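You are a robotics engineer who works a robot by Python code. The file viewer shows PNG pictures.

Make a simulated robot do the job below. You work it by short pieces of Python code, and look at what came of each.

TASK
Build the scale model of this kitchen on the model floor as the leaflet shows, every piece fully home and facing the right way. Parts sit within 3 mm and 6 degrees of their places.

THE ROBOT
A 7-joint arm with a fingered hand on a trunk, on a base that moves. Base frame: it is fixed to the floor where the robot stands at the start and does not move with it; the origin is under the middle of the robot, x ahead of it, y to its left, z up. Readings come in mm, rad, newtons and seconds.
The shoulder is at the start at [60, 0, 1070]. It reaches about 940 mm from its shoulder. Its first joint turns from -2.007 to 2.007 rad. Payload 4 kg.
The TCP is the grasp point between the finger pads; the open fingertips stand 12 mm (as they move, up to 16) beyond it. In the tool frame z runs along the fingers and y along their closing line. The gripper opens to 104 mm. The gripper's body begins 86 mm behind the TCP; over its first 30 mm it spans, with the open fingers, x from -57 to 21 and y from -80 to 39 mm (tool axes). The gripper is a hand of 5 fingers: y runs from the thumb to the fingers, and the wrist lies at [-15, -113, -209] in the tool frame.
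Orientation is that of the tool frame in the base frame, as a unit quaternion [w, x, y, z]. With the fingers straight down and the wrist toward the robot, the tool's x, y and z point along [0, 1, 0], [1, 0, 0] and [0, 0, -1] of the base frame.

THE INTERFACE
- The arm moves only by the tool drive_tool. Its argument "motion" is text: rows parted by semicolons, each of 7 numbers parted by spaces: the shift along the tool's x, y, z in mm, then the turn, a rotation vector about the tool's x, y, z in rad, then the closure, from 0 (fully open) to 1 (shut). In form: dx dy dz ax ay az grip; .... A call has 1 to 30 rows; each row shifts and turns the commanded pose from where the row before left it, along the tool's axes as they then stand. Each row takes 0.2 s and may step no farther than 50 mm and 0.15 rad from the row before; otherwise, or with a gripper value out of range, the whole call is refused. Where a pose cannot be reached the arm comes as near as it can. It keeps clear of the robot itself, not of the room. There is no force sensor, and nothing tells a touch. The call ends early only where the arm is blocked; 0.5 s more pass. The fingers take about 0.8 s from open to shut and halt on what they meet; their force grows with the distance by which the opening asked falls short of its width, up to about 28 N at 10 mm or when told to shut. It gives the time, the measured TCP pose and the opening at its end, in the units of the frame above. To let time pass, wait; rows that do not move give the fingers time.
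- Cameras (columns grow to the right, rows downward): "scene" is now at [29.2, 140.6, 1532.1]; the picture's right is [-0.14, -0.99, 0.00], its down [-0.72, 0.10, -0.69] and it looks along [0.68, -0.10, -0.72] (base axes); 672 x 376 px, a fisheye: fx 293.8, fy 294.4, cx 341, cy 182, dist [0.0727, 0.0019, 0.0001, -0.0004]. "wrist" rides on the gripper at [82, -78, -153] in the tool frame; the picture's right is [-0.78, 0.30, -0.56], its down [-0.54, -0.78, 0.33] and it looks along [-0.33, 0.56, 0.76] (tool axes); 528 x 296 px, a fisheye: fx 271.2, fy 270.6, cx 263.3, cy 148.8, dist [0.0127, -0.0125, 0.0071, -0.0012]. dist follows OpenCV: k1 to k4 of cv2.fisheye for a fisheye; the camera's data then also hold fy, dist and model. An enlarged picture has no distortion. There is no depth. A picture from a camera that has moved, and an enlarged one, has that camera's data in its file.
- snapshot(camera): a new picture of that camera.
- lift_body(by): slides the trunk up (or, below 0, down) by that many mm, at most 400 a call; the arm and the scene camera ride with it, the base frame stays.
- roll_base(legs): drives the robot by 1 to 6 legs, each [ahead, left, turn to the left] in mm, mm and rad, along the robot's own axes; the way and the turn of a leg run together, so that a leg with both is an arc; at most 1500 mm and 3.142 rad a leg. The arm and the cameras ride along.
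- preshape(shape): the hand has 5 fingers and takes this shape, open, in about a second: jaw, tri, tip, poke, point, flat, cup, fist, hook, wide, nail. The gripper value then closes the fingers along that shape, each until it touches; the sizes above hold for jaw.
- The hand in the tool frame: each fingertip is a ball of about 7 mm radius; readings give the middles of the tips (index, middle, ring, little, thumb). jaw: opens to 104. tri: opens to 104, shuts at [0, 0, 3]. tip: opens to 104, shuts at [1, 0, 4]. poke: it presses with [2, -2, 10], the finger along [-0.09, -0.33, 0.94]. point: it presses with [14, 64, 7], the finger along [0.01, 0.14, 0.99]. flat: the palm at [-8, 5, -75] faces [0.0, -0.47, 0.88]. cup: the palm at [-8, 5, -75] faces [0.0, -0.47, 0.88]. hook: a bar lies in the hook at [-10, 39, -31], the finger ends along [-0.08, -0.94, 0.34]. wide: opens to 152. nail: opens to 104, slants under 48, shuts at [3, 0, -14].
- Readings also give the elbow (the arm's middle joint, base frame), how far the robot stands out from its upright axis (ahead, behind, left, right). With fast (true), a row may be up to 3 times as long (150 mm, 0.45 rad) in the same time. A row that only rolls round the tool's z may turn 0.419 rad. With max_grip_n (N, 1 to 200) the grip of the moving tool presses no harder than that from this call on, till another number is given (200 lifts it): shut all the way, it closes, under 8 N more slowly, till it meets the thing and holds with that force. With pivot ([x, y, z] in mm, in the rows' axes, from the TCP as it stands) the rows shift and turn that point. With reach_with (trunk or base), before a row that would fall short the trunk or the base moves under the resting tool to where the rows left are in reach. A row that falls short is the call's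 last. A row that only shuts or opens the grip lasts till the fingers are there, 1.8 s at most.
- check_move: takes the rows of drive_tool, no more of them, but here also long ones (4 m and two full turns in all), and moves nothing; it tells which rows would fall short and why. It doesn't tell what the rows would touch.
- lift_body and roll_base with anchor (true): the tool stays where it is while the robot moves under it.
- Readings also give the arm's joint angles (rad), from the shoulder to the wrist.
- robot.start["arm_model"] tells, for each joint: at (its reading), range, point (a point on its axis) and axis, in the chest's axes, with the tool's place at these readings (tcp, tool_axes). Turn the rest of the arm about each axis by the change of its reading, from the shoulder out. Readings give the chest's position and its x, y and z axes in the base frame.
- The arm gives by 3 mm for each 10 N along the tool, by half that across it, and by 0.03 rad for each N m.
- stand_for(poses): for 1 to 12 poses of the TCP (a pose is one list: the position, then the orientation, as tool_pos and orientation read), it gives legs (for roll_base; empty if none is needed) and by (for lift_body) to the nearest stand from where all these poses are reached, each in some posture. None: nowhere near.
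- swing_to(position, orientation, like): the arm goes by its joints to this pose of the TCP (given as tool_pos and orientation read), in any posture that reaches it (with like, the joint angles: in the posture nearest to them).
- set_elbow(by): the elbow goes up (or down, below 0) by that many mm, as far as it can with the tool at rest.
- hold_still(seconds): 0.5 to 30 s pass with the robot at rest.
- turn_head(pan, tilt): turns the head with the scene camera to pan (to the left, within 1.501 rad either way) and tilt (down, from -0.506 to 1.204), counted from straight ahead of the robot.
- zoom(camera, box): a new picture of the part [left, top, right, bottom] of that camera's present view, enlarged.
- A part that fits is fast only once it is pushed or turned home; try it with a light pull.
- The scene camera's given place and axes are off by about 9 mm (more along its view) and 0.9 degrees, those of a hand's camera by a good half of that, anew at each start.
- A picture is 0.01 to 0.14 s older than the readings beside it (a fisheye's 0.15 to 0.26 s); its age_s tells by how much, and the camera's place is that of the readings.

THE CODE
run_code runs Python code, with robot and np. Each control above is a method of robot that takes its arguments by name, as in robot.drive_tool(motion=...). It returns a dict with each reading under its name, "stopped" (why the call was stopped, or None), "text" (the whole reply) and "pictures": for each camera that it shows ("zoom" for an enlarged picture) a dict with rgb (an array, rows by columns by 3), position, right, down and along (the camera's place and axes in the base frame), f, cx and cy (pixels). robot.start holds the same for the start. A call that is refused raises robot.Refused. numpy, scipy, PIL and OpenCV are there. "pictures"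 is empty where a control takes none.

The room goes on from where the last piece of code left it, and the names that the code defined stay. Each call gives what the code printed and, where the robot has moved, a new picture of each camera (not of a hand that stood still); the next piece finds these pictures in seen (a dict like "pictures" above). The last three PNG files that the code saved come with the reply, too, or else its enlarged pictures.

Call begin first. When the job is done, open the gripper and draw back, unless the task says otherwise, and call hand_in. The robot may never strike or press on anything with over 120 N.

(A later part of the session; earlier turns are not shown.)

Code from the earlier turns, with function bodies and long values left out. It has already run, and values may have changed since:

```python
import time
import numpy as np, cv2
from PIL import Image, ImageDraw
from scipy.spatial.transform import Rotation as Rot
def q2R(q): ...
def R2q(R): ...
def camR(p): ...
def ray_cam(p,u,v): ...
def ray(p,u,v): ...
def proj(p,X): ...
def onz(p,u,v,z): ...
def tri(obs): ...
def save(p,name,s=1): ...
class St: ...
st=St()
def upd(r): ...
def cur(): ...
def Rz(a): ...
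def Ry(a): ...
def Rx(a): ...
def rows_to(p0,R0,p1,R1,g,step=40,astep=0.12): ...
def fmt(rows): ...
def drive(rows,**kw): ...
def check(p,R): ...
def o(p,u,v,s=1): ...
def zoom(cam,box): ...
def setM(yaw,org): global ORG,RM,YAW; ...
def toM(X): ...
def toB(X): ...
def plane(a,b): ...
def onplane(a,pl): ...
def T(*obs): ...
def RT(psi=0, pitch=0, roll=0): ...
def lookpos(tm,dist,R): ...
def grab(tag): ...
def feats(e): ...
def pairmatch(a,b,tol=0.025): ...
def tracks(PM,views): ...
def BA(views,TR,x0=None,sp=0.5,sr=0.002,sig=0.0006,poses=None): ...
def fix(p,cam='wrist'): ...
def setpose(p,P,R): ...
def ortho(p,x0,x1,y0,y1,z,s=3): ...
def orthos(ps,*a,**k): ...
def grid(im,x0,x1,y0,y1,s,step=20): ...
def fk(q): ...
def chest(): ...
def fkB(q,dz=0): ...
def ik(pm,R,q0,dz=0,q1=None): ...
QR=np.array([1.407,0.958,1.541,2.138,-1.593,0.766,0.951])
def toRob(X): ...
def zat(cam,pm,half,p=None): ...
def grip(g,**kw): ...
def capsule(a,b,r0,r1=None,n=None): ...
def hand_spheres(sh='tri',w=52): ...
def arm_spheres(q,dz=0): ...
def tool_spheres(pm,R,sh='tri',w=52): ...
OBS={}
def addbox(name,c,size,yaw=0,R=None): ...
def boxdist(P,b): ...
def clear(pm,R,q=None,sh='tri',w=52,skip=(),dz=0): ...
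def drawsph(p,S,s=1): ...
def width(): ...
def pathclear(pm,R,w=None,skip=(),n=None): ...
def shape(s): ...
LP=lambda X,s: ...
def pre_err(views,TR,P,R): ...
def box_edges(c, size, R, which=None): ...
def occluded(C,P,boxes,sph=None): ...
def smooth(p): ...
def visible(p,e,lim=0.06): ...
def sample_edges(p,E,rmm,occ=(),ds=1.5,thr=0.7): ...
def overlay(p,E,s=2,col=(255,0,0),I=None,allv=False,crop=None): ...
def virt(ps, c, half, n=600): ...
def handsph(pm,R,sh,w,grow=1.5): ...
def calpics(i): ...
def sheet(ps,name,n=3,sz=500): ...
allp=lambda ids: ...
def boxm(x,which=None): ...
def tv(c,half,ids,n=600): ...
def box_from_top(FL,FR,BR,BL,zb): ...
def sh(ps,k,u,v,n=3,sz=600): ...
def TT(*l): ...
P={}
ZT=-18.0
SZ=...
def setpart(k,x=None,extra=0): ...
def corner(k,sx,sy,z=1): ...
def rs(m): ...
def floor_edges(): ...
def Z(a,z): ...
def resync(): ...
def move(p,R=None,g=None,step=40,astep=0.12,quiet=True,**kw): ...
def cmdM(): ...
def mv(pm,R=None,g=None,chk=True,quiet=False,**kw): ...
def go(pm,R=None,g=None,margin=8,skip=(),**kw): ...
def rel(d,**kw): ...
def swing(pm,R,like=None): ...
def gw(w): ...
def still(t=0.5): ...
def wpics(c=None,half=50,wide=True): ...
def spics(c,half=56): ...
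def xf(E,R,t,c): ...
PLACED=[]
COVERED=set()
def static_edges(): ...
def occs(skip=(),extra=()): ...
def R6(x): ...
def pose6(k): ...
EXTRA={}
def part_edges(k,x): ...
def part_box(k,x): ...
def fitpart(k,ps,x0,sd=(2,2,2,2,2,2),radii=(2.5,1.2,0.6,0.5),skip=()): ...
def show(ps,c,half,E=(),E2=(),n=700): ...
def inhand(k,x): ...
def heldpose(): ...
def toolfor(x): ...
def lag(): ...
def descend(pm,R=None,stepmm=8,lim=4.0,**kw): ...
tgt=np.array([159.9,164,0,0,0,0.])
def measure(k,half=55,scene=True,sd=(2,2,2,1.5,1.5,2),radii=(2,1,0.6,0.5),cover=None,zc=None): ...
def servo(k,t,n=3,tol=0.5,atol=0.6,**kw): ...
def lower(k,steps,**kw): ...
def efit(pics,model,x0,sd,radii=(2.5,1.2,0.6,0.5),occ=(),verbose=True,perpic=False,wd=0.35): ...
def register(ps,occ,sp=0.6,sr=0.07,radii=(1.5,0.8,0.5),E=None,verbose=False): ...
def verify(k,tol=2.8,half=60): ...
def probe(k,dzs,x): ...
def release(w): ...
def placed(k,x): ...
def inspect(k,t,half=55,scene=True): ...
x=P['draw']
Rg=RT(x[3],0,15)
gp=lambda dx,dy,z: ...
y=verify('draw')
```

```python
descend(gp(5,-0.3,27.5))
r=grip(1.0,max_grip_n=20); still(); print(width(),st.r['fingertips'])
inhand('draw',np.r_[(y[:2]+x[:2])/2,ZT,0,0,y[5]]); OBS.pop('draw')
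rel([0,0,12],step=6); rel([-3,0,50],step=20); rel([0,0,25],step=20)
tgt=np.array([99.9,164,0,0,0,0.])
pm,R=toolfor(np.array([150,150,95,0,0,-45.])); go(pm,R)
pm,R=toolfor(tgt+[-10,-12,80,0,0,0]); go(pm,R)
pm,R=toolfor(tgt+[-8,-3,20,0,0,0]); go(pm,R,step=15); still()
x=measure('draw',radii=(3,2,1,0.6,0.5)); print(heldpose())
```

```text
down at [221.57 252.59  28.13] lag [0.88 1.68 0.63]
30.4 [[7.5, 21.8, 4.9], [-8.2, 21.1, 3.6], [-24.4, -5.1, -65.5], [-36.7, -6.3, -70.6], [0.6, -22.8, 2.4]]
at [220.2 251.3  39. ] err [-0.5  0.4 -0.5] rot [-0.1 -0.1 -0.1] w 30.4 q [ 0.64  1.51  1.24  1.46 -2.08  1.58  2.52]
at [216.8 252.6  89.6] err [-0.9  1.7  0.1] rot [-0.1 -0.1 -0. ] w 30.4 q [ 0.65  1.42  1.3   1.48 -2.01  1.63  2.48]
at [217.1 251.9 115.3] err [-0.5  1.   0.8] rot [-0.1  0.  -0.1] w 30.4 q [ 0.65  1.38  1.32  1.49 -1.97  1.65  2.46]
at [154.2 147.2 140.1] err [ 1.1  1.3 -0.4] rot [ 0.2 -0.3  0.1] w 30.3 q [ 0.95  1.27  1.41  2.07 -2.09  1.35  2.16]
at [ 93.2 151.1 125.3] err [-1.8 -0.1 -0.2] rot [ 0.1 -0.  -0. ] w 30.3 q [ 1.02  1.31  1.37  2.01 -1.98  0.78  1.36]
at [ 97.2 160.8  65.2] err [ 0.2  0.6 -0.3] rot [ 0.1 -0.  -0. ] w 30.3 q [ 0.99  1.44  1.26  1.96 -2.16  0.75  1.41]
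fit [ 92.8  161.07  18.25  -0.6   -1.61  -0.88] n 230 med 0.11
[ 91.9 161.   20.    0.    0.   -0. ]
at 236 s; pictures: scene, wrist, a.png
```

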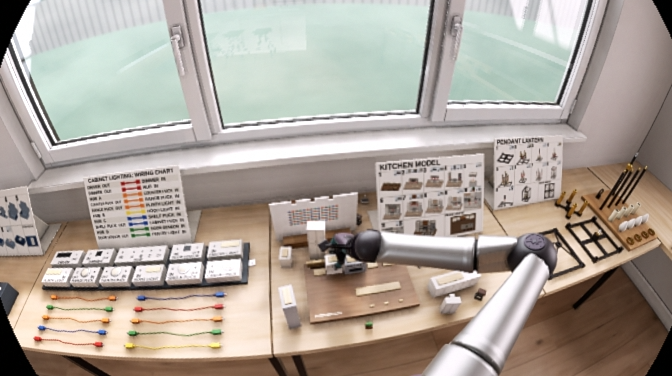

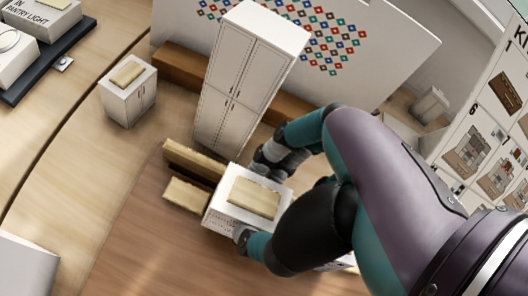

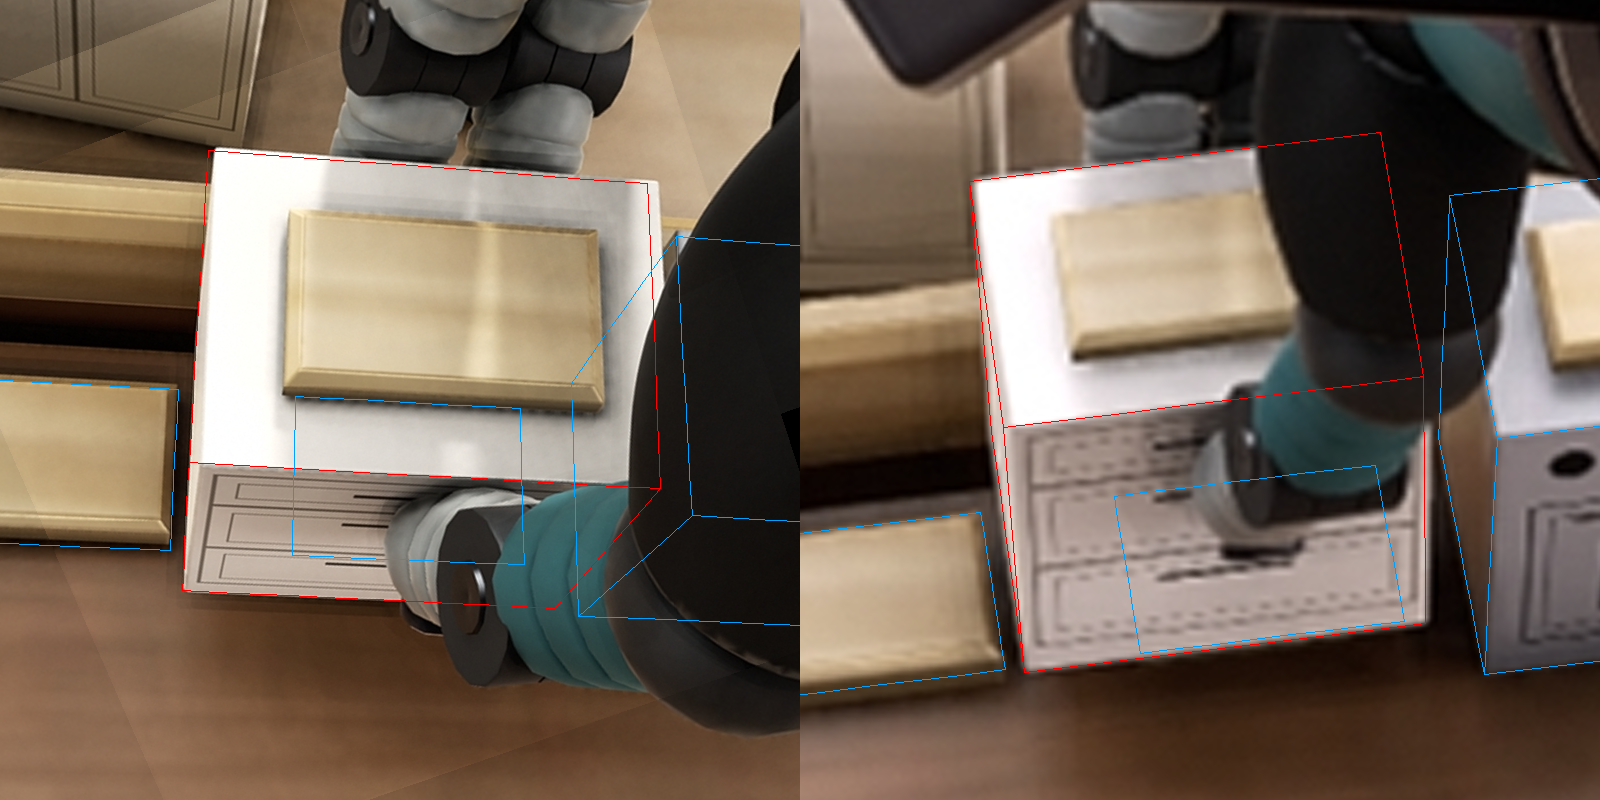

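```python
src7=r'''
def edge_pts(p,E,occ,ds=1.5,border=6):
    C=toM(p['position']); K=[];TS=[];PP=[];DD=[]
    for k,e in enumerate(E):
        if not visible(p,e,0.03): continue
        L=np.linalg.norm(e[1]-e[0]); n=int(np.clip(L/ds,4,40)); m=min(0.2,1.5/L); ts=np.linspace(m,1-m,n)
        K.append(np.full(n,k)); TS.append(ts); PP.append(e[0]+ts[:,None]*(e[1]-e[0])); DD.append(np.tile((e[1]-e[0])/L,(n,1)))
    if not K: return None
    K=np.concatenate(K);TS=np.concatenate(TS);PP=np.vstack(PP);DD=np.vstack(DD); H,W=p['rgb'].shape[:2]
    uv=proj(p,toB(PP)); t=proj(p,toB(PP+DD*0.5))-uv; tn=np.linalg.norm(t,axis=1)+1e-9; t/=tn[:,None]; px=p['f']/np.linalg.norm(PP-C,axis=1)
    ok=((toB(PP)-p['position'])@p['along']>20)&(tn*2>0.2*px)&(uv[:,0]>border)&(uv[:,0]<W-1-border)&(uv[:,1]>border)&(uv[:,1]<H-1-border)
    if not ok.any(): return None
    ok[ok]=~occluded(C,PP[ok],occ,p.get('sph'))
    if not ok.any(): return None
    return K[ok],TS[ok],uv[ok],t[ok],px[ok]
def profiles(p,uv,t,ss):
    nr=np.c_[-t[:,1],t[:,0]]; im=smooth(p); acc=0
    for a in (-2,-1,0,1,2):
        pts=(uv[:,None]+ss[None,:,None]*nr[:,None]+a*t[:,None]).astype(np.float32)
        acc=acc+cv2.remap(im,pts[...,0],pts[...,1],cv2.INTER_LINEAR,borderMode=cv2.BORDER_REPLICATE)/5
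    return acc,nr
def sample_edges(p,E,rmm,occ=(),ds=1.5,thr=0.7):
    a=edge_pts(p,E,occ,ds)
    if a is None: return np.zeros((0,7))
    K,TS,uv,t,px=a; r=max(2.0,rmm*np.median(px)); m=int(np.ceil(2*r))+3; ss=np.arange(-m,m+1)*0.5
    prof,nr=profiles(p,uv,t,ss); g=np.linalg.norm(prof[:,2:]-prof[:,:-2],axis=2); s2=ss[1:-1]
    pk=(g[:,1:-1]>=g[:,:-2])&(g[:,1:-1]>g[:,2:])&(g[:,1:-1]>thr)
    sc=np.where(pk,np.sqrt(g[:,1:-1])*np.exp(-0.5*(s2[1:-1]/(0.8*r))**2),0); j=sc.argmax(1)+1; ok=sc.max(1)>0; i=np.arange(len(j))
    den=g[i,j-1]-2*g[i,j]+g[i,j+1]; off=s2[j]+0.25*(g[i,j-1]-g[i,j+1])/np.where(den<0,den,-1e9)
    return np.c_[K,TS,uv+off[:,None]*nr,nr,px][ok]
def escore(pics,E,occ):
    tot=0;n=0
    for p in pics:
        a=edge_pts(p,E,occ)
        if a is None: continue
        prof,_=profiles(p,a[2],a[3],np.array([-.5,.5])); g=np.linalg.norm(prof[:,1]-prof[:,0],axis=1); tot+=np.sqrt(np.minimum(g,16)).sum(); n+=len(g)
    return tot/max(n,1),n
def fitpart(k,ps,x0,sd=(2,2,2,2,2,2),radii=(2.5,1.2,0.6,0.5),skip=(),ns=10,verbose=True):
    occ=occs(skip=(k,)+tuple(skip)); x0=np.array(x0,float); sd=np.array(sd,float); rng=np.random.default_rng(0); best=None; mod=lambda x:part_edges(k,x)
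    for i in range(ns):
        base=x0 if (best is None or i<ns//2) else best[1]
        xi=base+(0 if i==0 else rng.normal(size=6)*np.minimum(sd,2)*(0.6 if i<ns//2 else 0.35))
        x=efit(ps,mod,xi,sd*1.5,radii=radii if i<ns//2 else (1.2,0.6),occ=occ,verbose=False)
        s,n=escore(ps,mod(x),occ); free=sd>0; s-=0.006*(((x-x0)[free]/sd[free])**2).sum()
        if best is None or s>best[0]: best=(s,x)
    x=efit(ps,mod,best[1],sd,radii=(0.5,),occ=occ,verbose=False)
    if verbose: print('fit',k,x,'n',len(efit.r),'med %.2f score %.2f'%(efit.med,best[0]))
    return x
def with_tenon(k,tw,td,th=2.4,cx=0):
    EXTRA[k]=lambda c,R: box_edges(c,SZ[k],R)+[e for e in box_edges(c+R@[cx,0,SZ[k][2]],(tw,td,th),R,['t','b']) if True]
'''
open('h7.py','w').write(src7); exec(src7)
def tenon_edges(c,R,w,d,h):
    # far edges: where the chamfer starts; near edges: the foot
    out=[]
    for e in box_edges(c,(w,d,h),R,['t','b']):
        if e[4][0]=='b': out.append((e[0],e[1],e[3],e[3],e[4]))
        else: out.append((e[0],e[1],-e[3],-e[3],e[4]))
    return out
t0=time.time()
for k,ids in (('draw',(15,6,2,18,1,4)),('door',(17,3,7,1,0,18)),('fridge',(17,0,3)),('island',(12,13,14))):
    p_=P[k]; i0=[0,0,p_[4]-16,20,2.5] if k!='island' else [-24,0,92,24,2.5]
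    print(k,efit(allp(ids),lambda y:tenon_edges(p_[:3]+Rz(p_[3])@[y[0],y[1],p_[6]-0.2],Rz(p_[3]),*y[2:5]),i0,[2,1,2,2,1],radii=(1.5,0.8,0.5),verbose=False),efit.med)
print(time.time()-t0)
```

```text
draw [-0.08  0.   33.72 20.53  2.27] 0.09116438883219513
door [-0.16 -0.18 33.61 20.69  2.47] 0.181851041097143
fridge [-0.26  0.36 47.41 18.47  4.26] 0.25667984337021965
island [-25.32  -0.2   90.43  24.27   4.32] 0.15150979310334664
1.627366542816162
at 236 s; pictures: none, as the robot has not moved
```

```python
def with_tenon(k,tw,td,th=2.4,cx=0):
    EXTRA[k]=lambda c,R: box_edges(c,SZ[k],R)+tenon_edges(c+R@[cx,0,SZ[k][2]],R,tw,td,th)
for k in ('draw','door','oven','fridge'): with_tenon(k,SZ[k][0]-15.6,20.4)
t0=time.time(); x=measure('draw',radii=(3,2,1,0.6)); print(time.time()-t0)
```

```text
fit draw [ 92.55 160.95  18.49  -0.3   -0.3   -0.47] n 376 med 0.12 score 2.99
19.679011821746826
at 236 s; pictures: a.png
```

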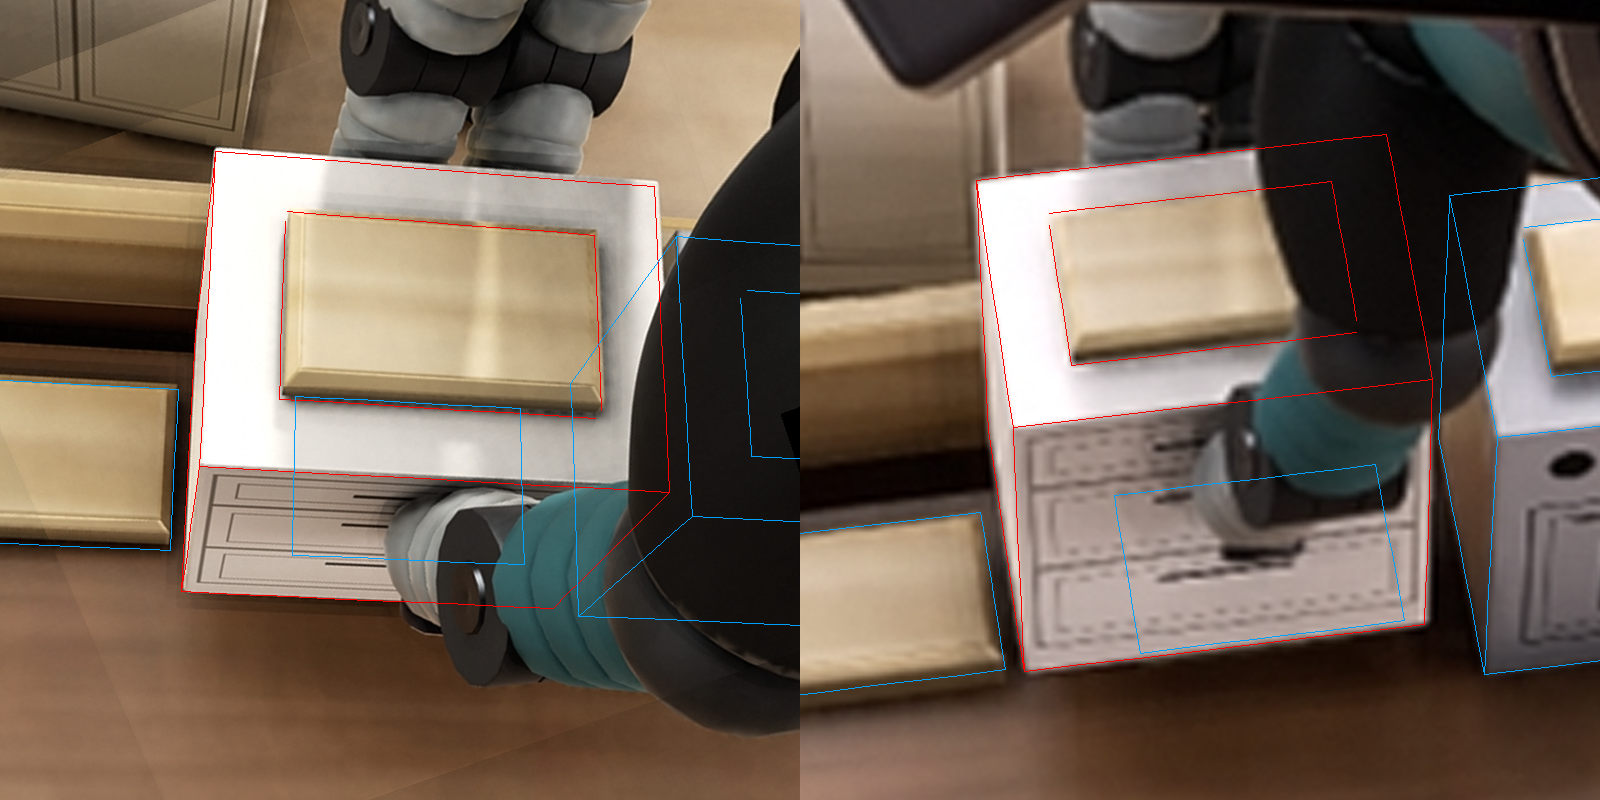

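```python
inhand('draw',x)
pm,R=toolfor(tgt+[-3,0,10,0,0,0]); mv(pm,R,step=5,astep=0.02)
x=servo('draw',tgt+[-0.3,0,9.5,0,0,0],tol=0.6,atol=0.8)
def seat(k,t,push=6.5,chk=(3.0,),**kw):
    # lower from the hover height, check that it has entered, push home
    z0=heldpose()[2]-t[2]
    for z in chk:
        rel([0,0,z-(heldpose()[2]-t[2])],step=2,quiet=True,chk=False); still(); hold=st.hold; x=measure(k,**kw); st.hold=hold
        print('   entered?',x-t,'lag',lag())
        if x[2]-t[2]>z+1.8 or abs(x[3:5]-t[3:5]).max()>3: raise RuntimeError('not entering')
    rel([0,0,-push-(heldpose()[2]-t[2])],step=2,quiet=True,chk=False); still(); l=lag()
    rel([0,0,push-1.5],step=2,quiet=True,chk=False); still()
    hold=st.hold; inhand(k,t); x=measure(k,**kw); st.hold=hold; print('   pushed: lag',l,'now',x-t,'lag',lag()); return x
x=seat('draw',tgt)
```

```text
at [101.9 163.5  57.3] err [0.3 0.4 0.3] rot [ 0.3  0.1 -0.1] w 30.3 q [ 1.    1.46  1.25  1.94 -2.19  0.72  1.4 ]
fit draw [100.66 161.9   12.62  -0.03  -0.88   0.45] n 373 med 0.11 score 3.24
   err [ 1.06 -2.1   3.12 -0.03 -0.88  0.45] lag [-0.27 -0.32  1.85]
fit draw [100.19 164.89   6.41  -0.23  -0.7    0.02] n 372 med 0.09 score 3.09
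   err [ 0.59  0.89 -3.09 -0.23 -0.7   0.02] lag [ 1.03  0.39 -1.37]
fit draw [ 99.38 162.4   11.84  -0.35  -0.06   0.36] n 375 med 0.10 score 3.36
   err [-0.22 -1.6   2.34 -0.35 -0.06  0.36] lag [-0.86  0.11  0.09]
fit draw [ 99.46 164.11   2.46   0.21  -0.95   0.11] n 366 med 0.07 score 3.32
   entered? [-0.44  0.11  2.46  0.21 -0.95  0.11] lag [ 0.57  0.05 -0.87]
fit draw [ 99.6  165.26  -1.07  -0.09  -0.17  -0.13] n 343 med 0.06 score 3.11
   pushed: lag [0.67 0.85 5.13] now [-0.3   1.26 -1.07 -0.09 -0.17 -0.13] lag [-0.2   0.66  1.93]
at 246 s; pictures: scene, wrist, a.png
```

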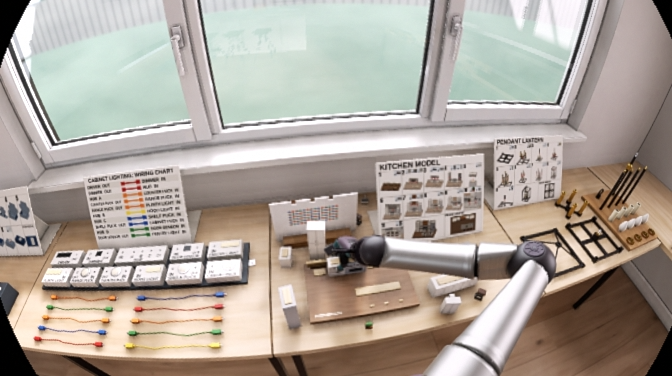

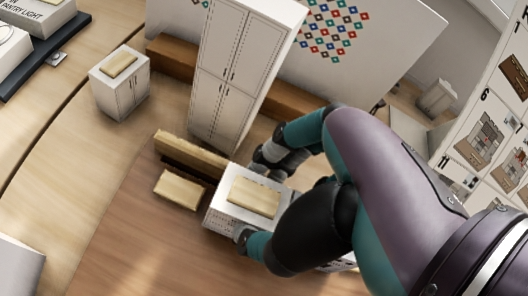

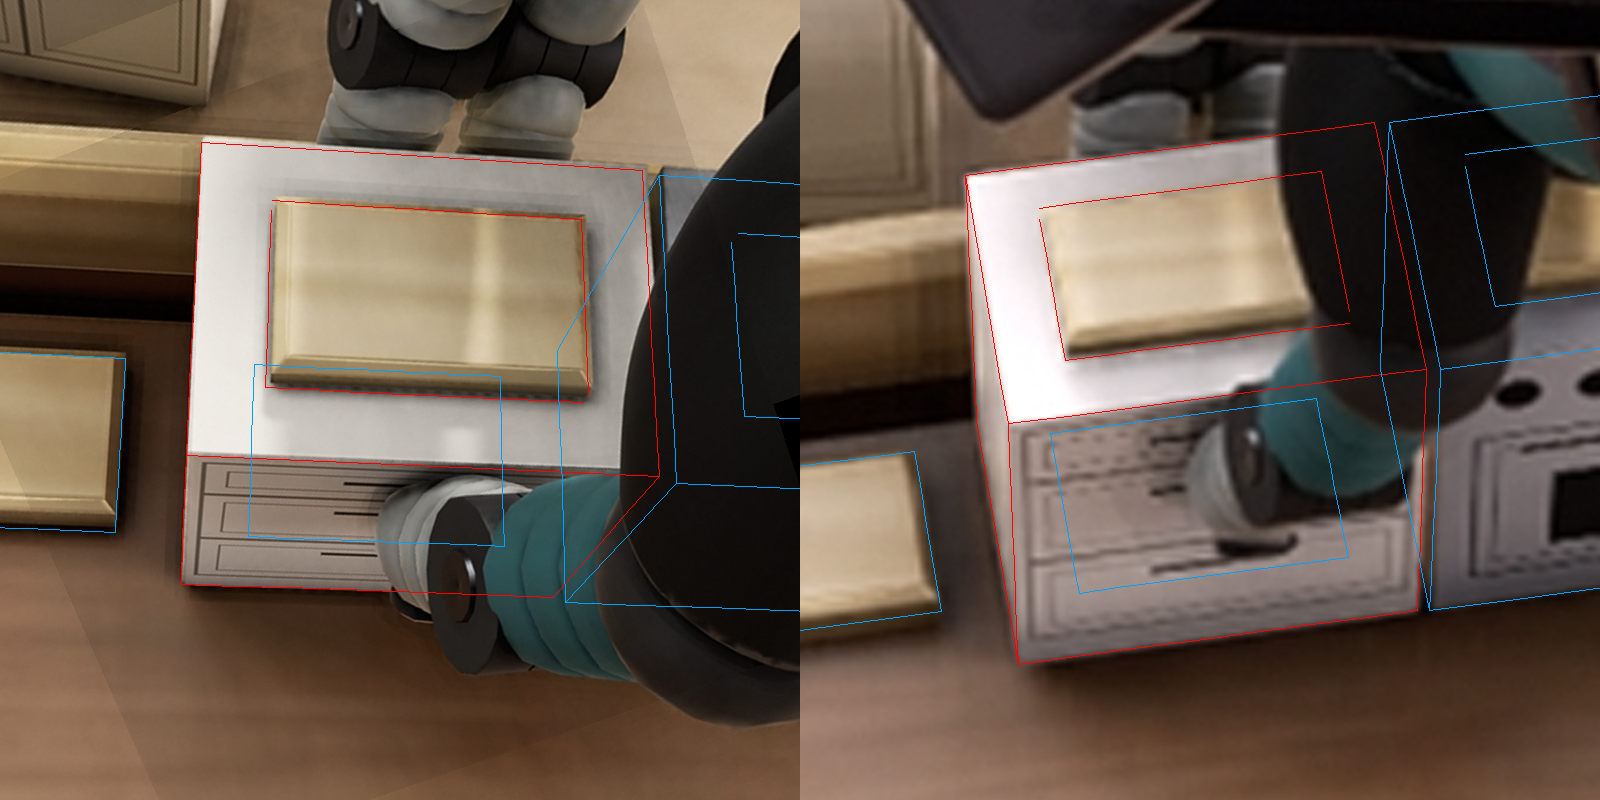

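```python
release(50); rel([0,0,45],step=10); still()
x=inspect('draw',tgt+[0,0,0.2,0,0,0]); placed('draw',tgt+[0,0,0.2,0,0,0])
src8=r'''
def camM(p): return toM(p['position']),RM.T@camR(p)
def sethc(p,x):
    C,Rc=camM(p); st.hc=(Rc.T@(x[:3]-C),Rc.T@R6(x))
def fromhc(p):
    C,Rc=camM(p); e=Rot.from_matrix(Rc@st.hc[1]).as_euler('ZYX',degrees=True); return np.r_[C+Rc@st.hc[0],e[2],e[1],e[0]]
def close_on(k,y,N=20,half=55,zc=None,sd=(1.5,1.5,0.3,0.7,0.7,1.5)):
    grip(1.0,max_grip_n=N); still(); print('w',width(),st.r['fingertips'])
    c=y[:3]+[0,0,SZ[k][2]/2 if zc is None else zc]; ps=wpics(c,half,wide=False)
    x=fitpart(k,ps,y,sd,(2,1,0.6)); sethc(ps[0],x); inhand(k,x); OBS.pop(k,None)
    close_on.I=show(ps,c,min(max(SZ[k]),90)*0.5+22,part_edges(k,x),n=600); return x
def measure(k,half=55,scene=True,sd=(1,1,0.25,1,1,1.5),radii=(1.5,0.8,0.6),zc=None,update=True,hf=None):
    x0=heldpose(); hb=part_box(k,x0); hb=(hb[0],hb[1]+1.5,hb[2]); c=x0[:3]+[0,0,SZ[k][2]/2 if zc is None else zc]
    pw=register(wpics(c,half),occs(extra=[hb])); ps=list(pw[-1:]) if max(SZ[k])<75 else list(pw)
    x0=fromhc(pw[0])
    if scene: psn=register(spics(c,56),occs(extra=[hb]),sp=3,sr=0.2,radii=(3,1.5,0.8))
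    if scene==2: ps+=psn
    x=fitpart(k,ps,x0,sd,radii,ns=6,verbose=False); measure.pw=pw; measure.ps=psn if scene else None; measure.x=x
    print('meas',x,'moved in hand',x-x0,'n',len(efit.r),'med %.2f'%efit.med)
    if update: sethc(pw[0],x)
    E=part_edges(k,x); hf=hf or max(SZ[k])*0.5+22
    ims=[show(pw,c,hf,E,static_edges(),700)]
    if scene: ims.append(show(psn,c,hf,E,static_edges(),700))
    sheet(ims,'a.png',2,700); return x
def servo(k,t,n=4,tol=0.5,atol=0.7,**kw):
    for i in range(n):
        pm,R=toolfor(t); mv(pm,R,step=5,astep=0.02,quiet=True); still(); x=measure(k,**kw); e=x-t
        print('   err',e,'lag',lag())
        if abs(e[:2]).max()<tol and abs(e[3:]).max()<atol and abs(e[2])<1.5: break
        hp=heldpose(); inhand(k,hp+(x-hp)*(1 if i==0 else 0.7))
    hp=heldpose(); hp[2]=(hp[2]+x[2])/2; inhand(k,hp)
    return x
def seat(k,t,push=6.5,chk=(3.0,),**kw):
    for z in chk:
        rel([0,0,z-(heldpose()[2]-t[2])],step=2,quiet=True,chk=False); still(); x=measure(k,**kw)
        print('   entered?',x-t,'lag',lag())
        if x[2]-t[2]>z+1.8 or abs(x[3:5]-t[3:5]).max()>3: raise RuntimeError('not entering')
    rel([0,0,-push-(heldpose()[2]-t[2])],step=2,quiet=True,chk=False); still(); l=lag()
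    rel([0,0,push-1.5],step=2,quiet=True,chk=False); still()
    kw=dict(kw); kw['sd']=(1,1,1,1,1,1.5); x=measure(k,**kw); print('   pushed: lag',l,'now',x-t,'lag',lag()); return x
'''
open('h8.py','w').write(src8); exec(src8)
x=P['door']; gp=lambda dx,dy,z: np.r_[x[:2]+(Rz(x[3])@[dx,dy,0])[:2],z]
for ro in (-15,-20,-25):
    Rg=RT(x[3],0,ro); q,e=ik(gp(0,0,27),Rg,QR); print(ro,q,e,[clear(gp(0,0,z),Rg,q,'tri',52,skip=('door',))[:3] for z in (27,60)])
```

```text
at [104.7 164.1  87.5] err [ 0.8  0.1 -0.5] rot [ 0.  -0.2 -0.1] w 50.1 q [ 1.03  1.4   1.3   1.96 -2.08  0.71  1.36]
fit draw [ 99.41 163.94   0.77  -0.03   0.04   0.01] n 723 med 0.07 score 3.17
   off [-0.49 -0.06  0.57 -0.03  0.04  0.01]
-15 [ 0.52  1.68  1.42  1.39 -1.47  0.73 -0.71] 4.33958509627748e-05 [[(8.8, 'wrist', 'pantry'), (15.9, 'palm', 'pantry'), (24.3, 'fing', 'wiring')], [(28.7, 'thumb', 'pantry'), (34.0, 'wrist', 'pantry'), (37.6, 'fing', 'wiring')]]
-20 [ 0.54  1.63  1.34  1.46 -1.56  0.61 -0.62] 4.422055754227709e-05 [[(16.4, 'wrist', 'pantry'), (20.5, 'palm', 'pantry'), (23.5, 'fing', 'wiring')], [(29.5, 'thumb', 'pantry'), (37.4, 'fing', 'wiring'), (38.1, 'wrist', 'pantry')]]
-25 [ 0.53  1.55  1.23  1.52 -1.66  0.48 -0.48] 4.7129563603683914e-05 [[(22.3, 'cam', 'fridge'), (22.7, 'fing', 'wiring'), (24.9, 'wrist', 'pantry')], [(30.0, 'thumb', 'pantry'), (37.3, 'fing', 'wiring'), (41.2, 'cam', 'fridge')]]
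at 250 s; pictures: scene, wrist, a.png
```

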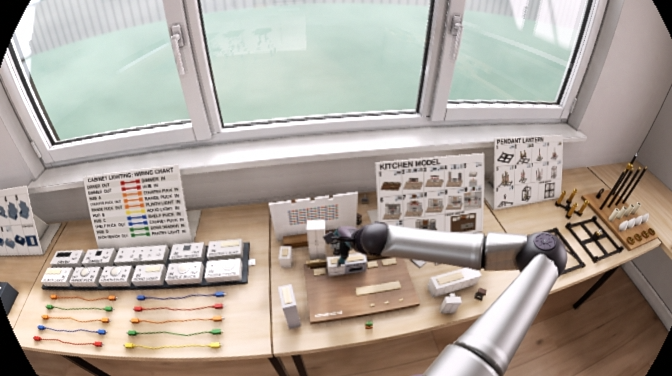

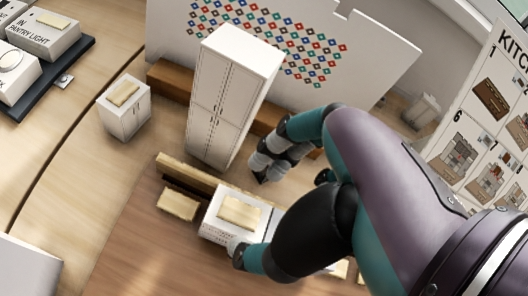

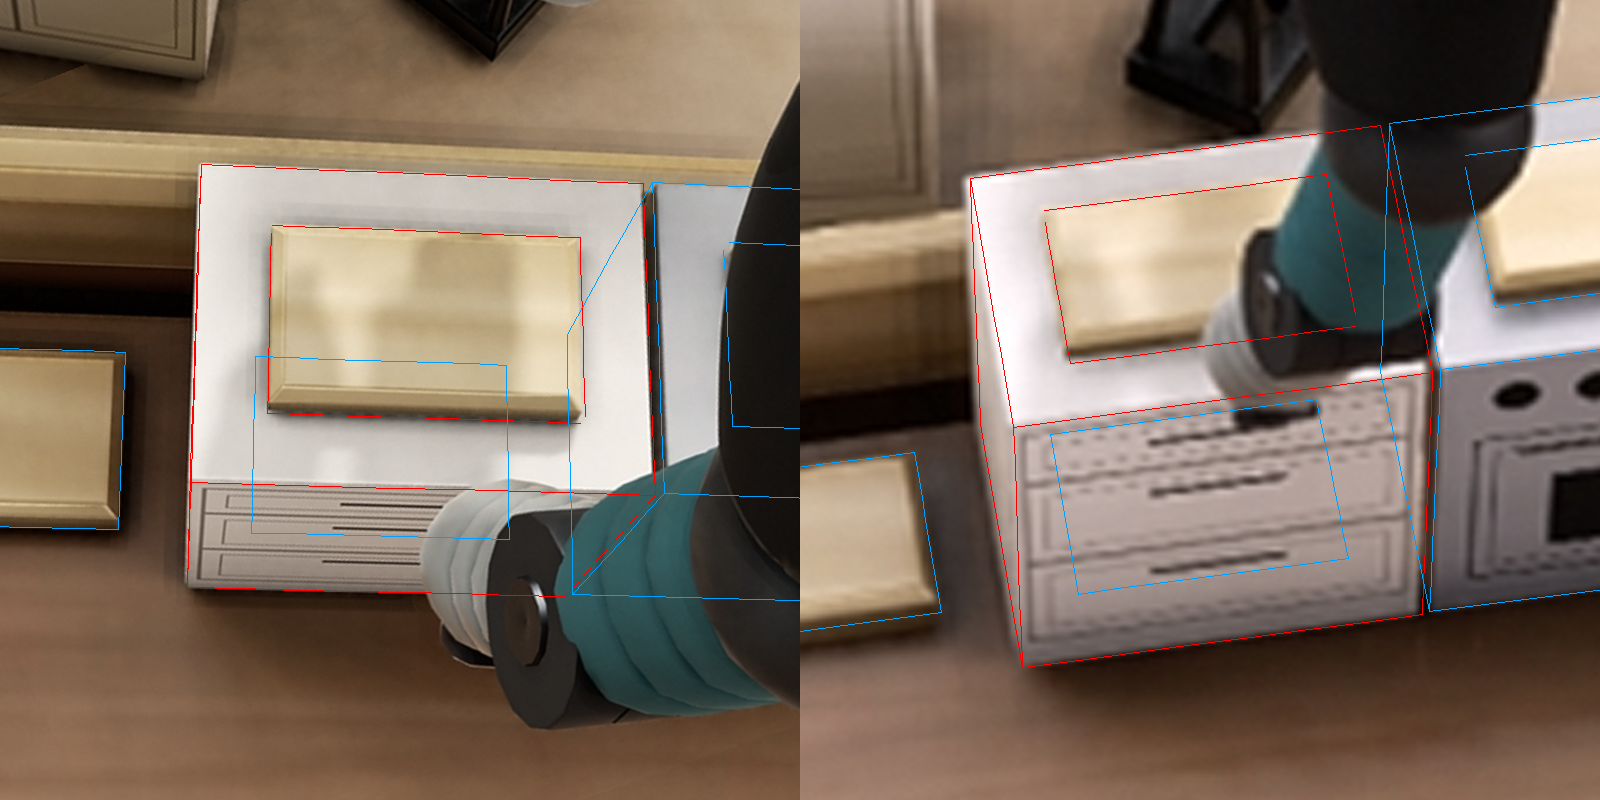

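```python
Rg=RT(x[3],0,-17)
rel([0,-30,110]); go([20,150,200],RT(50,0,0),g=gw(54)); go(gp(0,0,130),RT(x[3],0,-8)); go(gp(0,0,56),Rg,skip=('door',),step=20)
y=verify('door'); print(toM(st.r['elbow']))
descend(np.r_[y[:2],27])
xd=close_on('door',y); sheet([verify.I,close_on.I],'a.png',2,600)
```

```text
at [106.9 133.  198.7] err [ 3.  -1.1  0.7] rot [ 0.  -0.1  0. ] w 50.1 q [ 1.15  1.17  1.53  2.06 -1.72  0.78  1.24]
at [ 19.7 150.3 199. ] err [-0.3  0.3 -1. ] rot [-0.3  0.   0.2] w 52.8 q [ 0.86  1.29  1.58  1.8  -1.36  0.87  0.12]
at [-55.3 237.2 129.8] err [ 1.8  2.1 -0.2] rot [ 0.1 -0.4  0. ] w 52.8 q [ 0.5   1.57  1.58  1.32 -1.28  0.99 -0.72]
at [-57.3 236.8  56.5] err [-0.2  1.7  0.5] rot [-0.2 -0.1 -0.2] w 52.8 q [ 0.54  1.65  1.45  1.44 -1.51  0.75 -0.66]
fit door [-56.05 235.49 -17.08   0.     0.    83.69] n 315 med 0.12 score 2.30
[327.56 -34.77 309.33]
down at [-56.11 235.22  26.33] lag [-0.06 -0.27 -0.67]
w 27.6 [[9.0, 20.2, 3.9], [-8.9, 22.0, 4.5], [-25.0, -6.6, -63.8], [-37.8, -5.7, -68.7], [-1.3, -24.8, 2.9]]
fit door [-52.94 235.5  -17.04  -0.01  -0.53  84.58] n 236 med 0.08 score 2.65
at 262 s; pictures: scene, wrist, a.png
```

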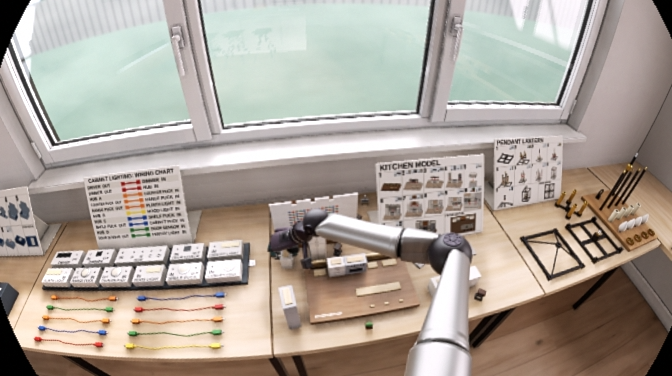

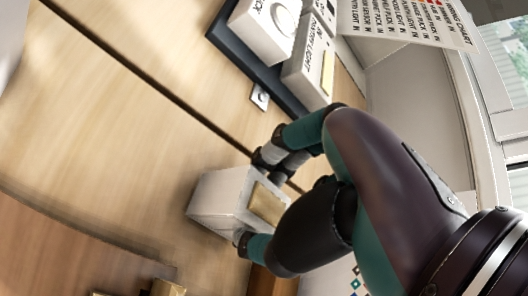

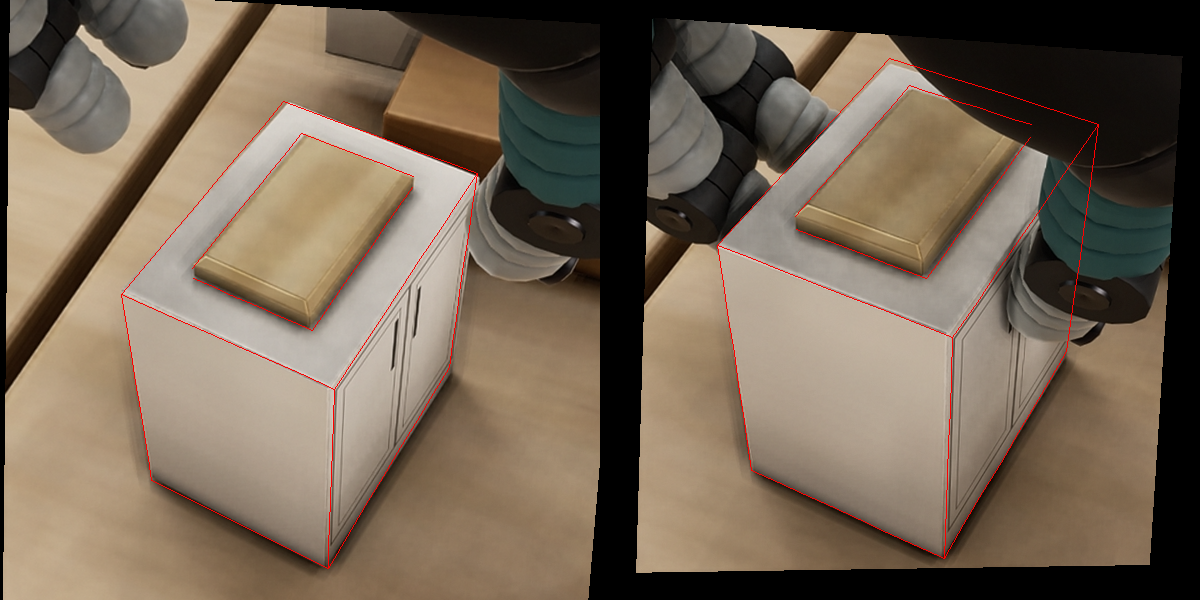

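```python
rel([0,0,12],step=6); rel([0,0,70],step=20)
tgt=np.array([220.1,164,0.2,0,0,0.])
pm,R=toolfor(np.array([-30,140,95,0,0,70.])); go(pm,R)
pm,R=toolfor(np.array([130,100,95,0,0,30.])); go(pm,R)
pm,R=toolfor(tgt+[10,-12,80,0,0,0]); go(pm,R)
pm,R=toolfor(tgt+[7,-2,18,0,0,0]); go(pm,R,step=15); still()
x=measure('door',scene=2,sd=(1.5,1.5,0.7,1.5,1.5,2),radii=(2.5,1.2,0.6)); print(heldpose())
```

```text
at [-56.3 237.6  37.3] err [-0.3  2.1 -1.7] rot [-0.2 -0.1 -0.2] w 27.6 q [ 0.54  1.67  1.42  1.42 -1.51  0.71 -0.68]
at [-57.9 234.9 108.9] err [-1.8 -0.6 -0.1] rot [-0.2 -0.  -0.2] w 27.6 q [ 0.55  1.55  1.5   1.46 -1.43  0.81 -0.65]
at [-33.8 142.5 138.9] err [-0.9  1.3 -0.1] rot [ 0.2 -0.2  0.2] w 27.6 q [ 0.72  1.38  1.46  1.9  -1.76  0.77  0.08]
at [129.2 100.6 138.2] err [ 0.7 -2.1 -0.8] rot [-0.1 -0.   0. ] w 27.6 q [ 1.07  1.31  1.47  2.2  -2.1   1.03  0.82]
at [230.6 156.5 125. ] err [0.4 1.4 0.8] rot [-0.2 -0.1  0. ] w 27.5 q [ 1.06  1.32  1.4   1.98 -2.13  1.22  1.08]
at [227.2 165.6  63.5] err [-0.   0.5  1.3] rot [-0.2 -0.3  0. ] w 27.5 q [ 1.    1.44  1.28  1.93 -2.29  1.19  1.15]
meas [226.84 162.71  19.01   0.21  -0.86  -1.59] moved in hand [ 0.35  0.38 -0.57  0.15 -0.5  -1.56] n 291 med 0.09
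[227.1 162.   18.2  -0.    0.    0. ]
at 271 s; pictures: scene, wrist, a.png
```

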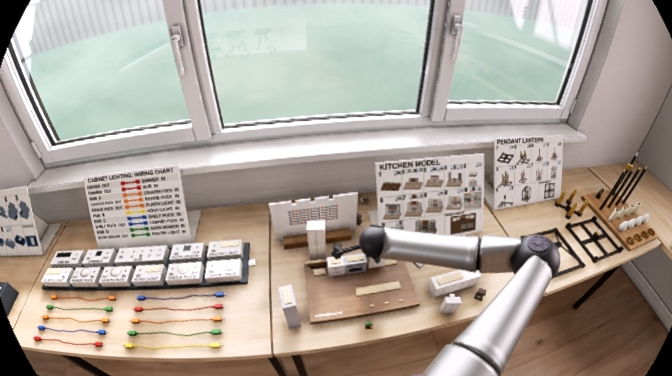

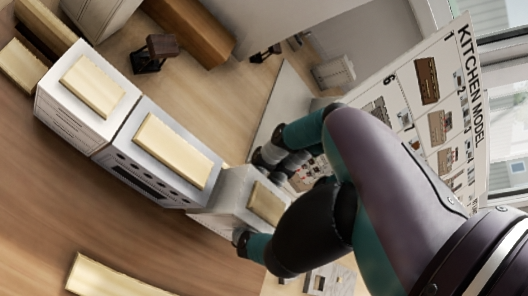

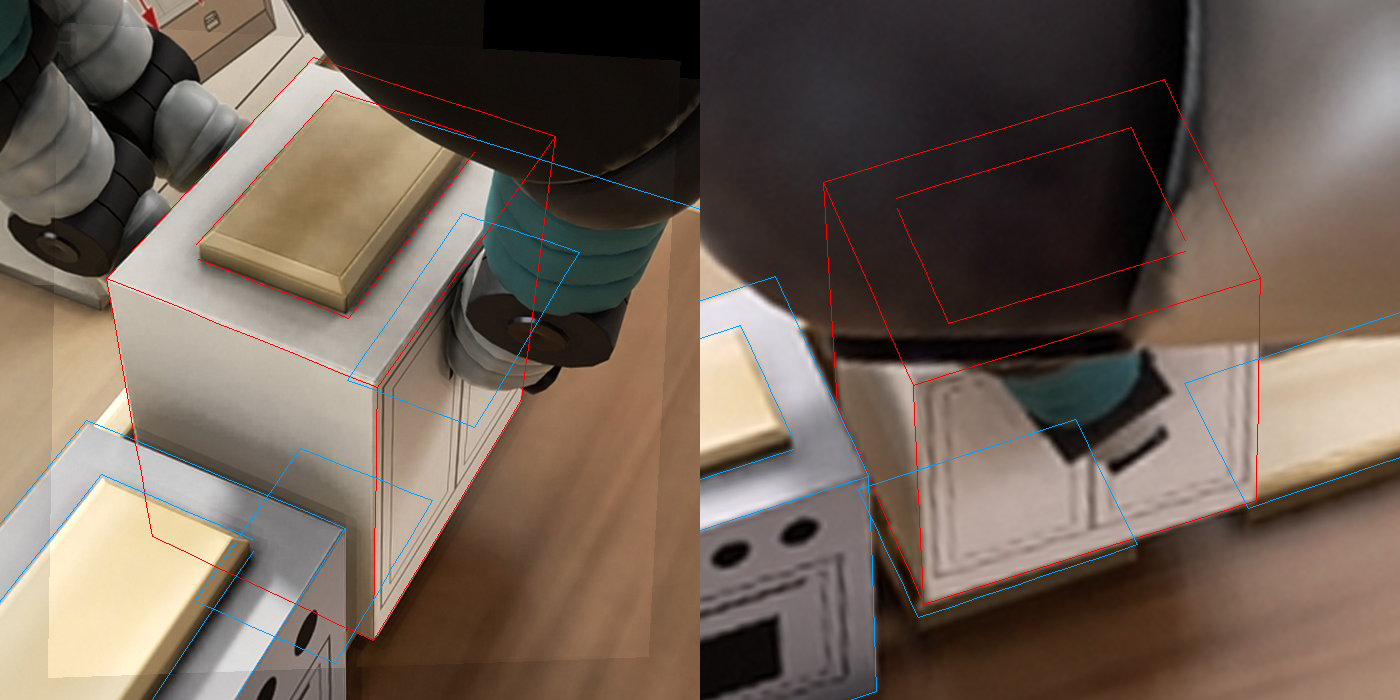

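```python
inhand('door',x)
pm,R=toolfor(tgt+[3,0,10,0,0,0]); mv(pm,R,step=5,astep=0.02)
x=servo('door',tgt+[0.5,0,9.5,0,0,0],tol=0.6,atol=0.8)
x=seat('door',tgt)
```

```text
at [223.8 167.3  53.1] err [-0.3  0.7 -0.3] rot [ 0.   0.1 -0.1] w 27.5 q [ 1.01  1.46  1.26  1.93 -2.31  1.15  1.13]
meas [220.4  164.02   8.7   -0.51   0.63   0.52] moved in hand [ 0.15 -0.04 -0.55 -0.64  0.4   0.54] n 186 med 0.05
   err [-0.2   0.02 -1.   -0.51  0.63  0.52] lag [0.03 0.17 0.32]
meas [219.93 164.65   1.78  -0.45   1.67   0.68] moved in hand [-0.56  0.    0.07 -0.03  0.97  0.07] n 182 med 0.05
   entered? [-0.17  0.65  1.58 -0.45  1.67  0.68] lag [-0.29 -0.27 -0.68]
meas [222.11 164.81  -0.71  -0.57   0.42   0.86] moved in hand [ 1.59 -0.08 -0.49  0.02 -1.16  0.26] n 144 med 0.02
   pushed: lag [-1.49  0.67  4.52] now [ 2.01  0.81 -0.91 -0.57  0.42  0.86] lag [-2.47  1.65  1.02]
at 278 s; pictures: scene, wrist, a.png
```

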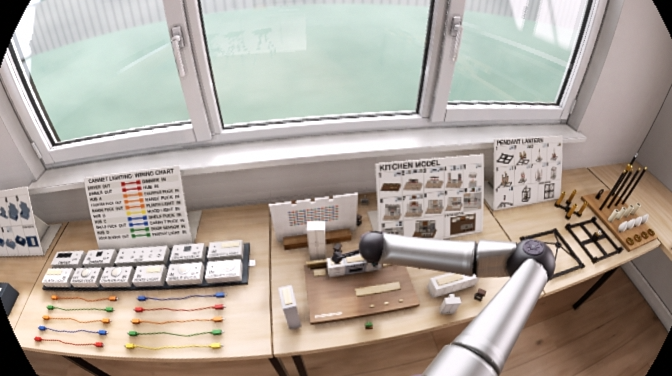

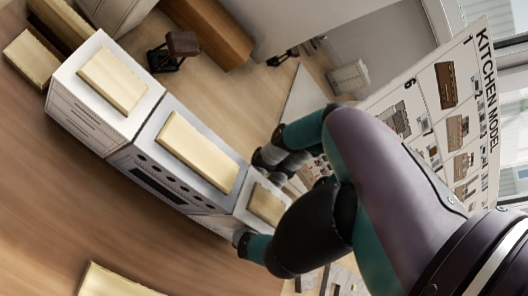

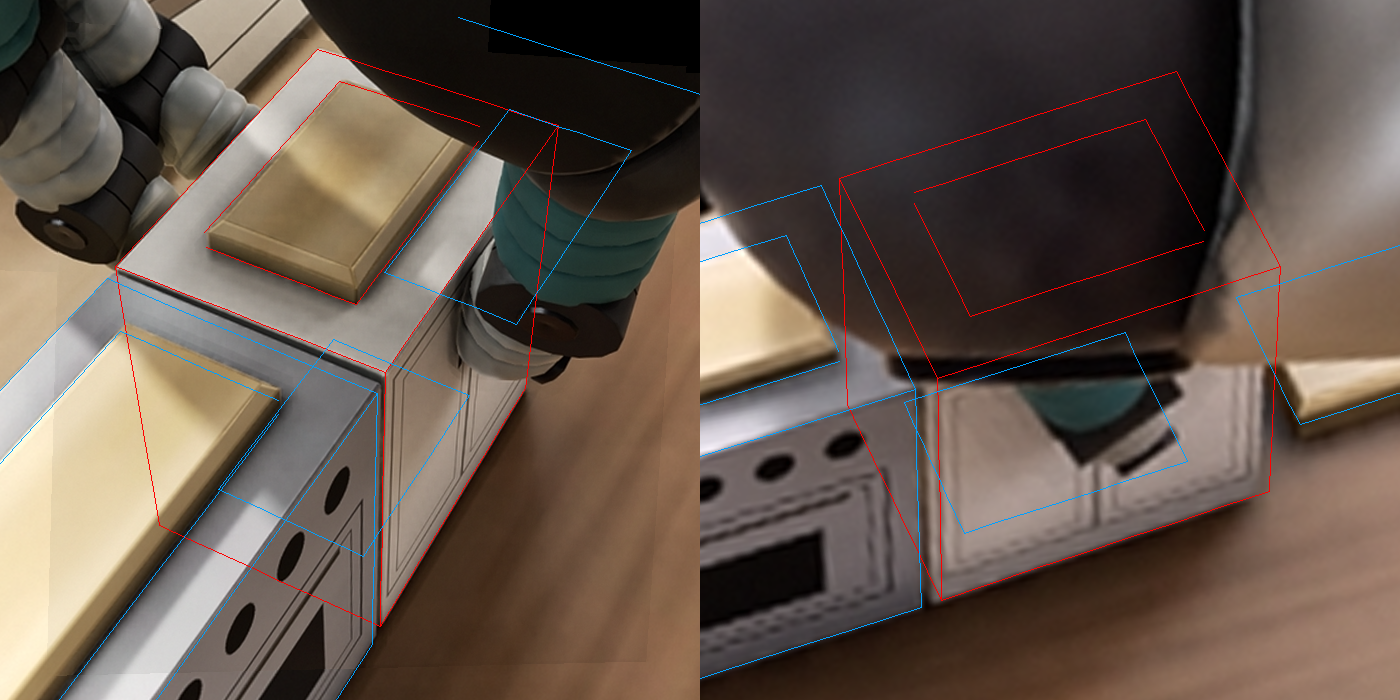

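```python
release(52); rel([0,0,50],step=10); placed('door',tgt)
go([230,90,130],RT(-20,0,0))
R=RT(-40,35,0); p=lookpos((165,146,30),290,R); print(p)
go(p,R); still()
pw=register(wpics([[125,146,30],[195,146,30]],44),occs(),verbose=True)
for k in ('draw','oven','door'): fitpart(k,pw,pose6(k),(1,1,1,1,1,1),(1,0.6),ns=2)
v=virt(pw,[160,150,28],100,1400); Image.fromarray(v['rgb'][350:1050]).save('a.png')
```

```text
at [220.1 167.   92.1] err [-1.4  0.4 -0.3] rot [-0.  -0.1  0.1] w 51.7 q [ 1.02  1.39  1.34  1.94 -2.21  1.17  1.09]
at [229.4  91.7 129.3] err [-0.6  1.7 -0.7] rot [-0.  -0.2  0.3] w 51.7 q [ 1.27  1.4   1.5   2.19 -2.12  1.28  1.43]
[179.58  15.05 108.79]
at [179.7  16.7 108.8] err [0.1 1.7 0. ] rot [0. 0. 0.] w 51.7 q [ 0.39  1.2   0.79  2.45 -2.33  2.    2.87]
reg [ 0.14 -0.79  0.17  0.05  0.1   0.01] n 1795 med 0.17
fit draw [ 99.79 165.11  -0.85  -0.26  -0.04  -0.26] n 792 med 0.07 score 3.38
fit oven [161.01 165.32  -1.2   -0.32  -0.11  -0.26] n 1094 med 0.06 score 3.14
fit door [220.98 165.32  -1.04  -0.34   0.09   0.64] n 609 med 0.05 score 3.42
at 285 s; pictures: scene, wrist, a.png
```

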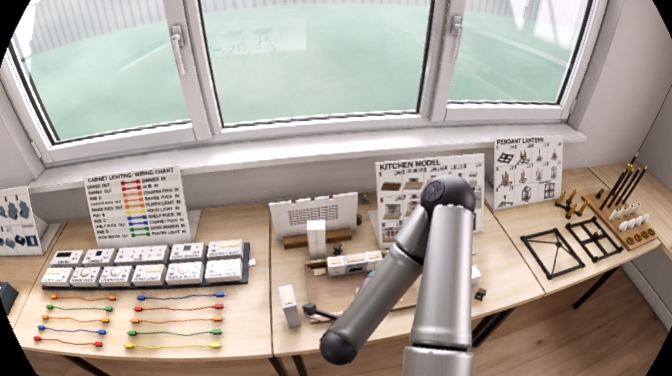

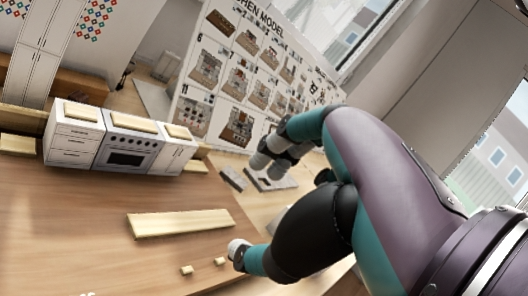

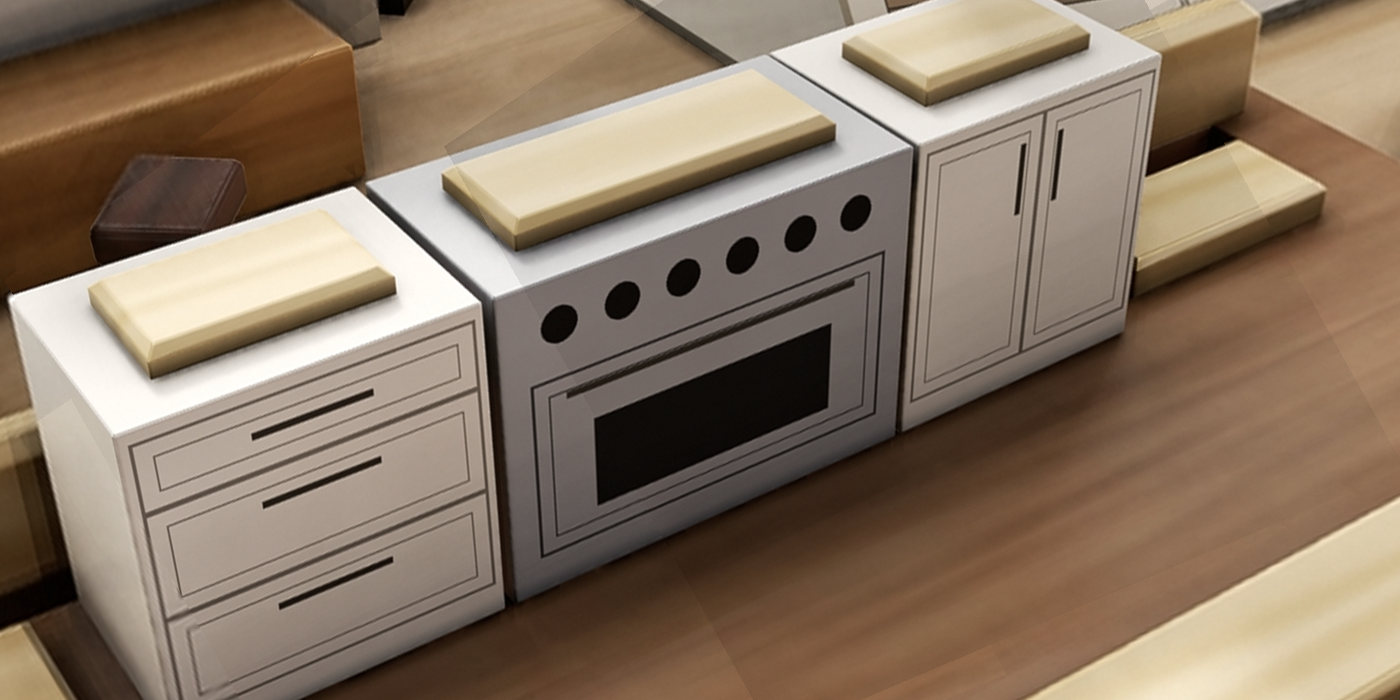

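```python
P['draw'][:4]=[99.6,164.1,0.2,0]; P['door'][:4]=[220.1,164.1,0.2,0.4]; setpart('draw'); setpart('door')
x=P['ctA']; Rg=RT(x[3])
go([260,60,150],RT(-30,0,0))
go(np.r_[x[:2],90],Rg,g=gw(50)); go(np.r_[x[:2],18],Rg,skip=('ctA',),step=20,margin=5)
y=verify('ctA'); verify.I.save('a.png'); print(st.r['fingertips'])
```

```text
at [262.4  60.1 148.4] err [ 2.4  0.1 -1.6] rot [-0.  -0.3  0.1] w 51.7 q [ 1.14  0.63  1.06  2.26 -1.87  0.68  1.88]
at [383.5 162.7  90.5] err [ 0.3 -0.1  0.5] rot [ 0.  -0.1 -0. ] w 50.7 q [ 0.93  0.99  0.83  1.73 -1.76  0.96  1.96]
at [383.1 163.2  18.5] err [-0.1  0.4  0.5] rot [-0.1 -0.   0.1] w 50.7 q [ 0.87  1.14  0.74  1.69 -1.92  0.93  2.09]
fit ctA [383.59 162.98 -18.89   0.     0.   -61.37] n 146 med 0.06 score 2.45
[[9.1, 34.3, 3.8], [-8.8, 34.0, 3.9], [-25.5, -7.0, -54.9], [-36.0, -7.5, -62.5], [0.0, -32.6, 3.5]]
at 291 s; pictures: scene, wrist, a.png
```

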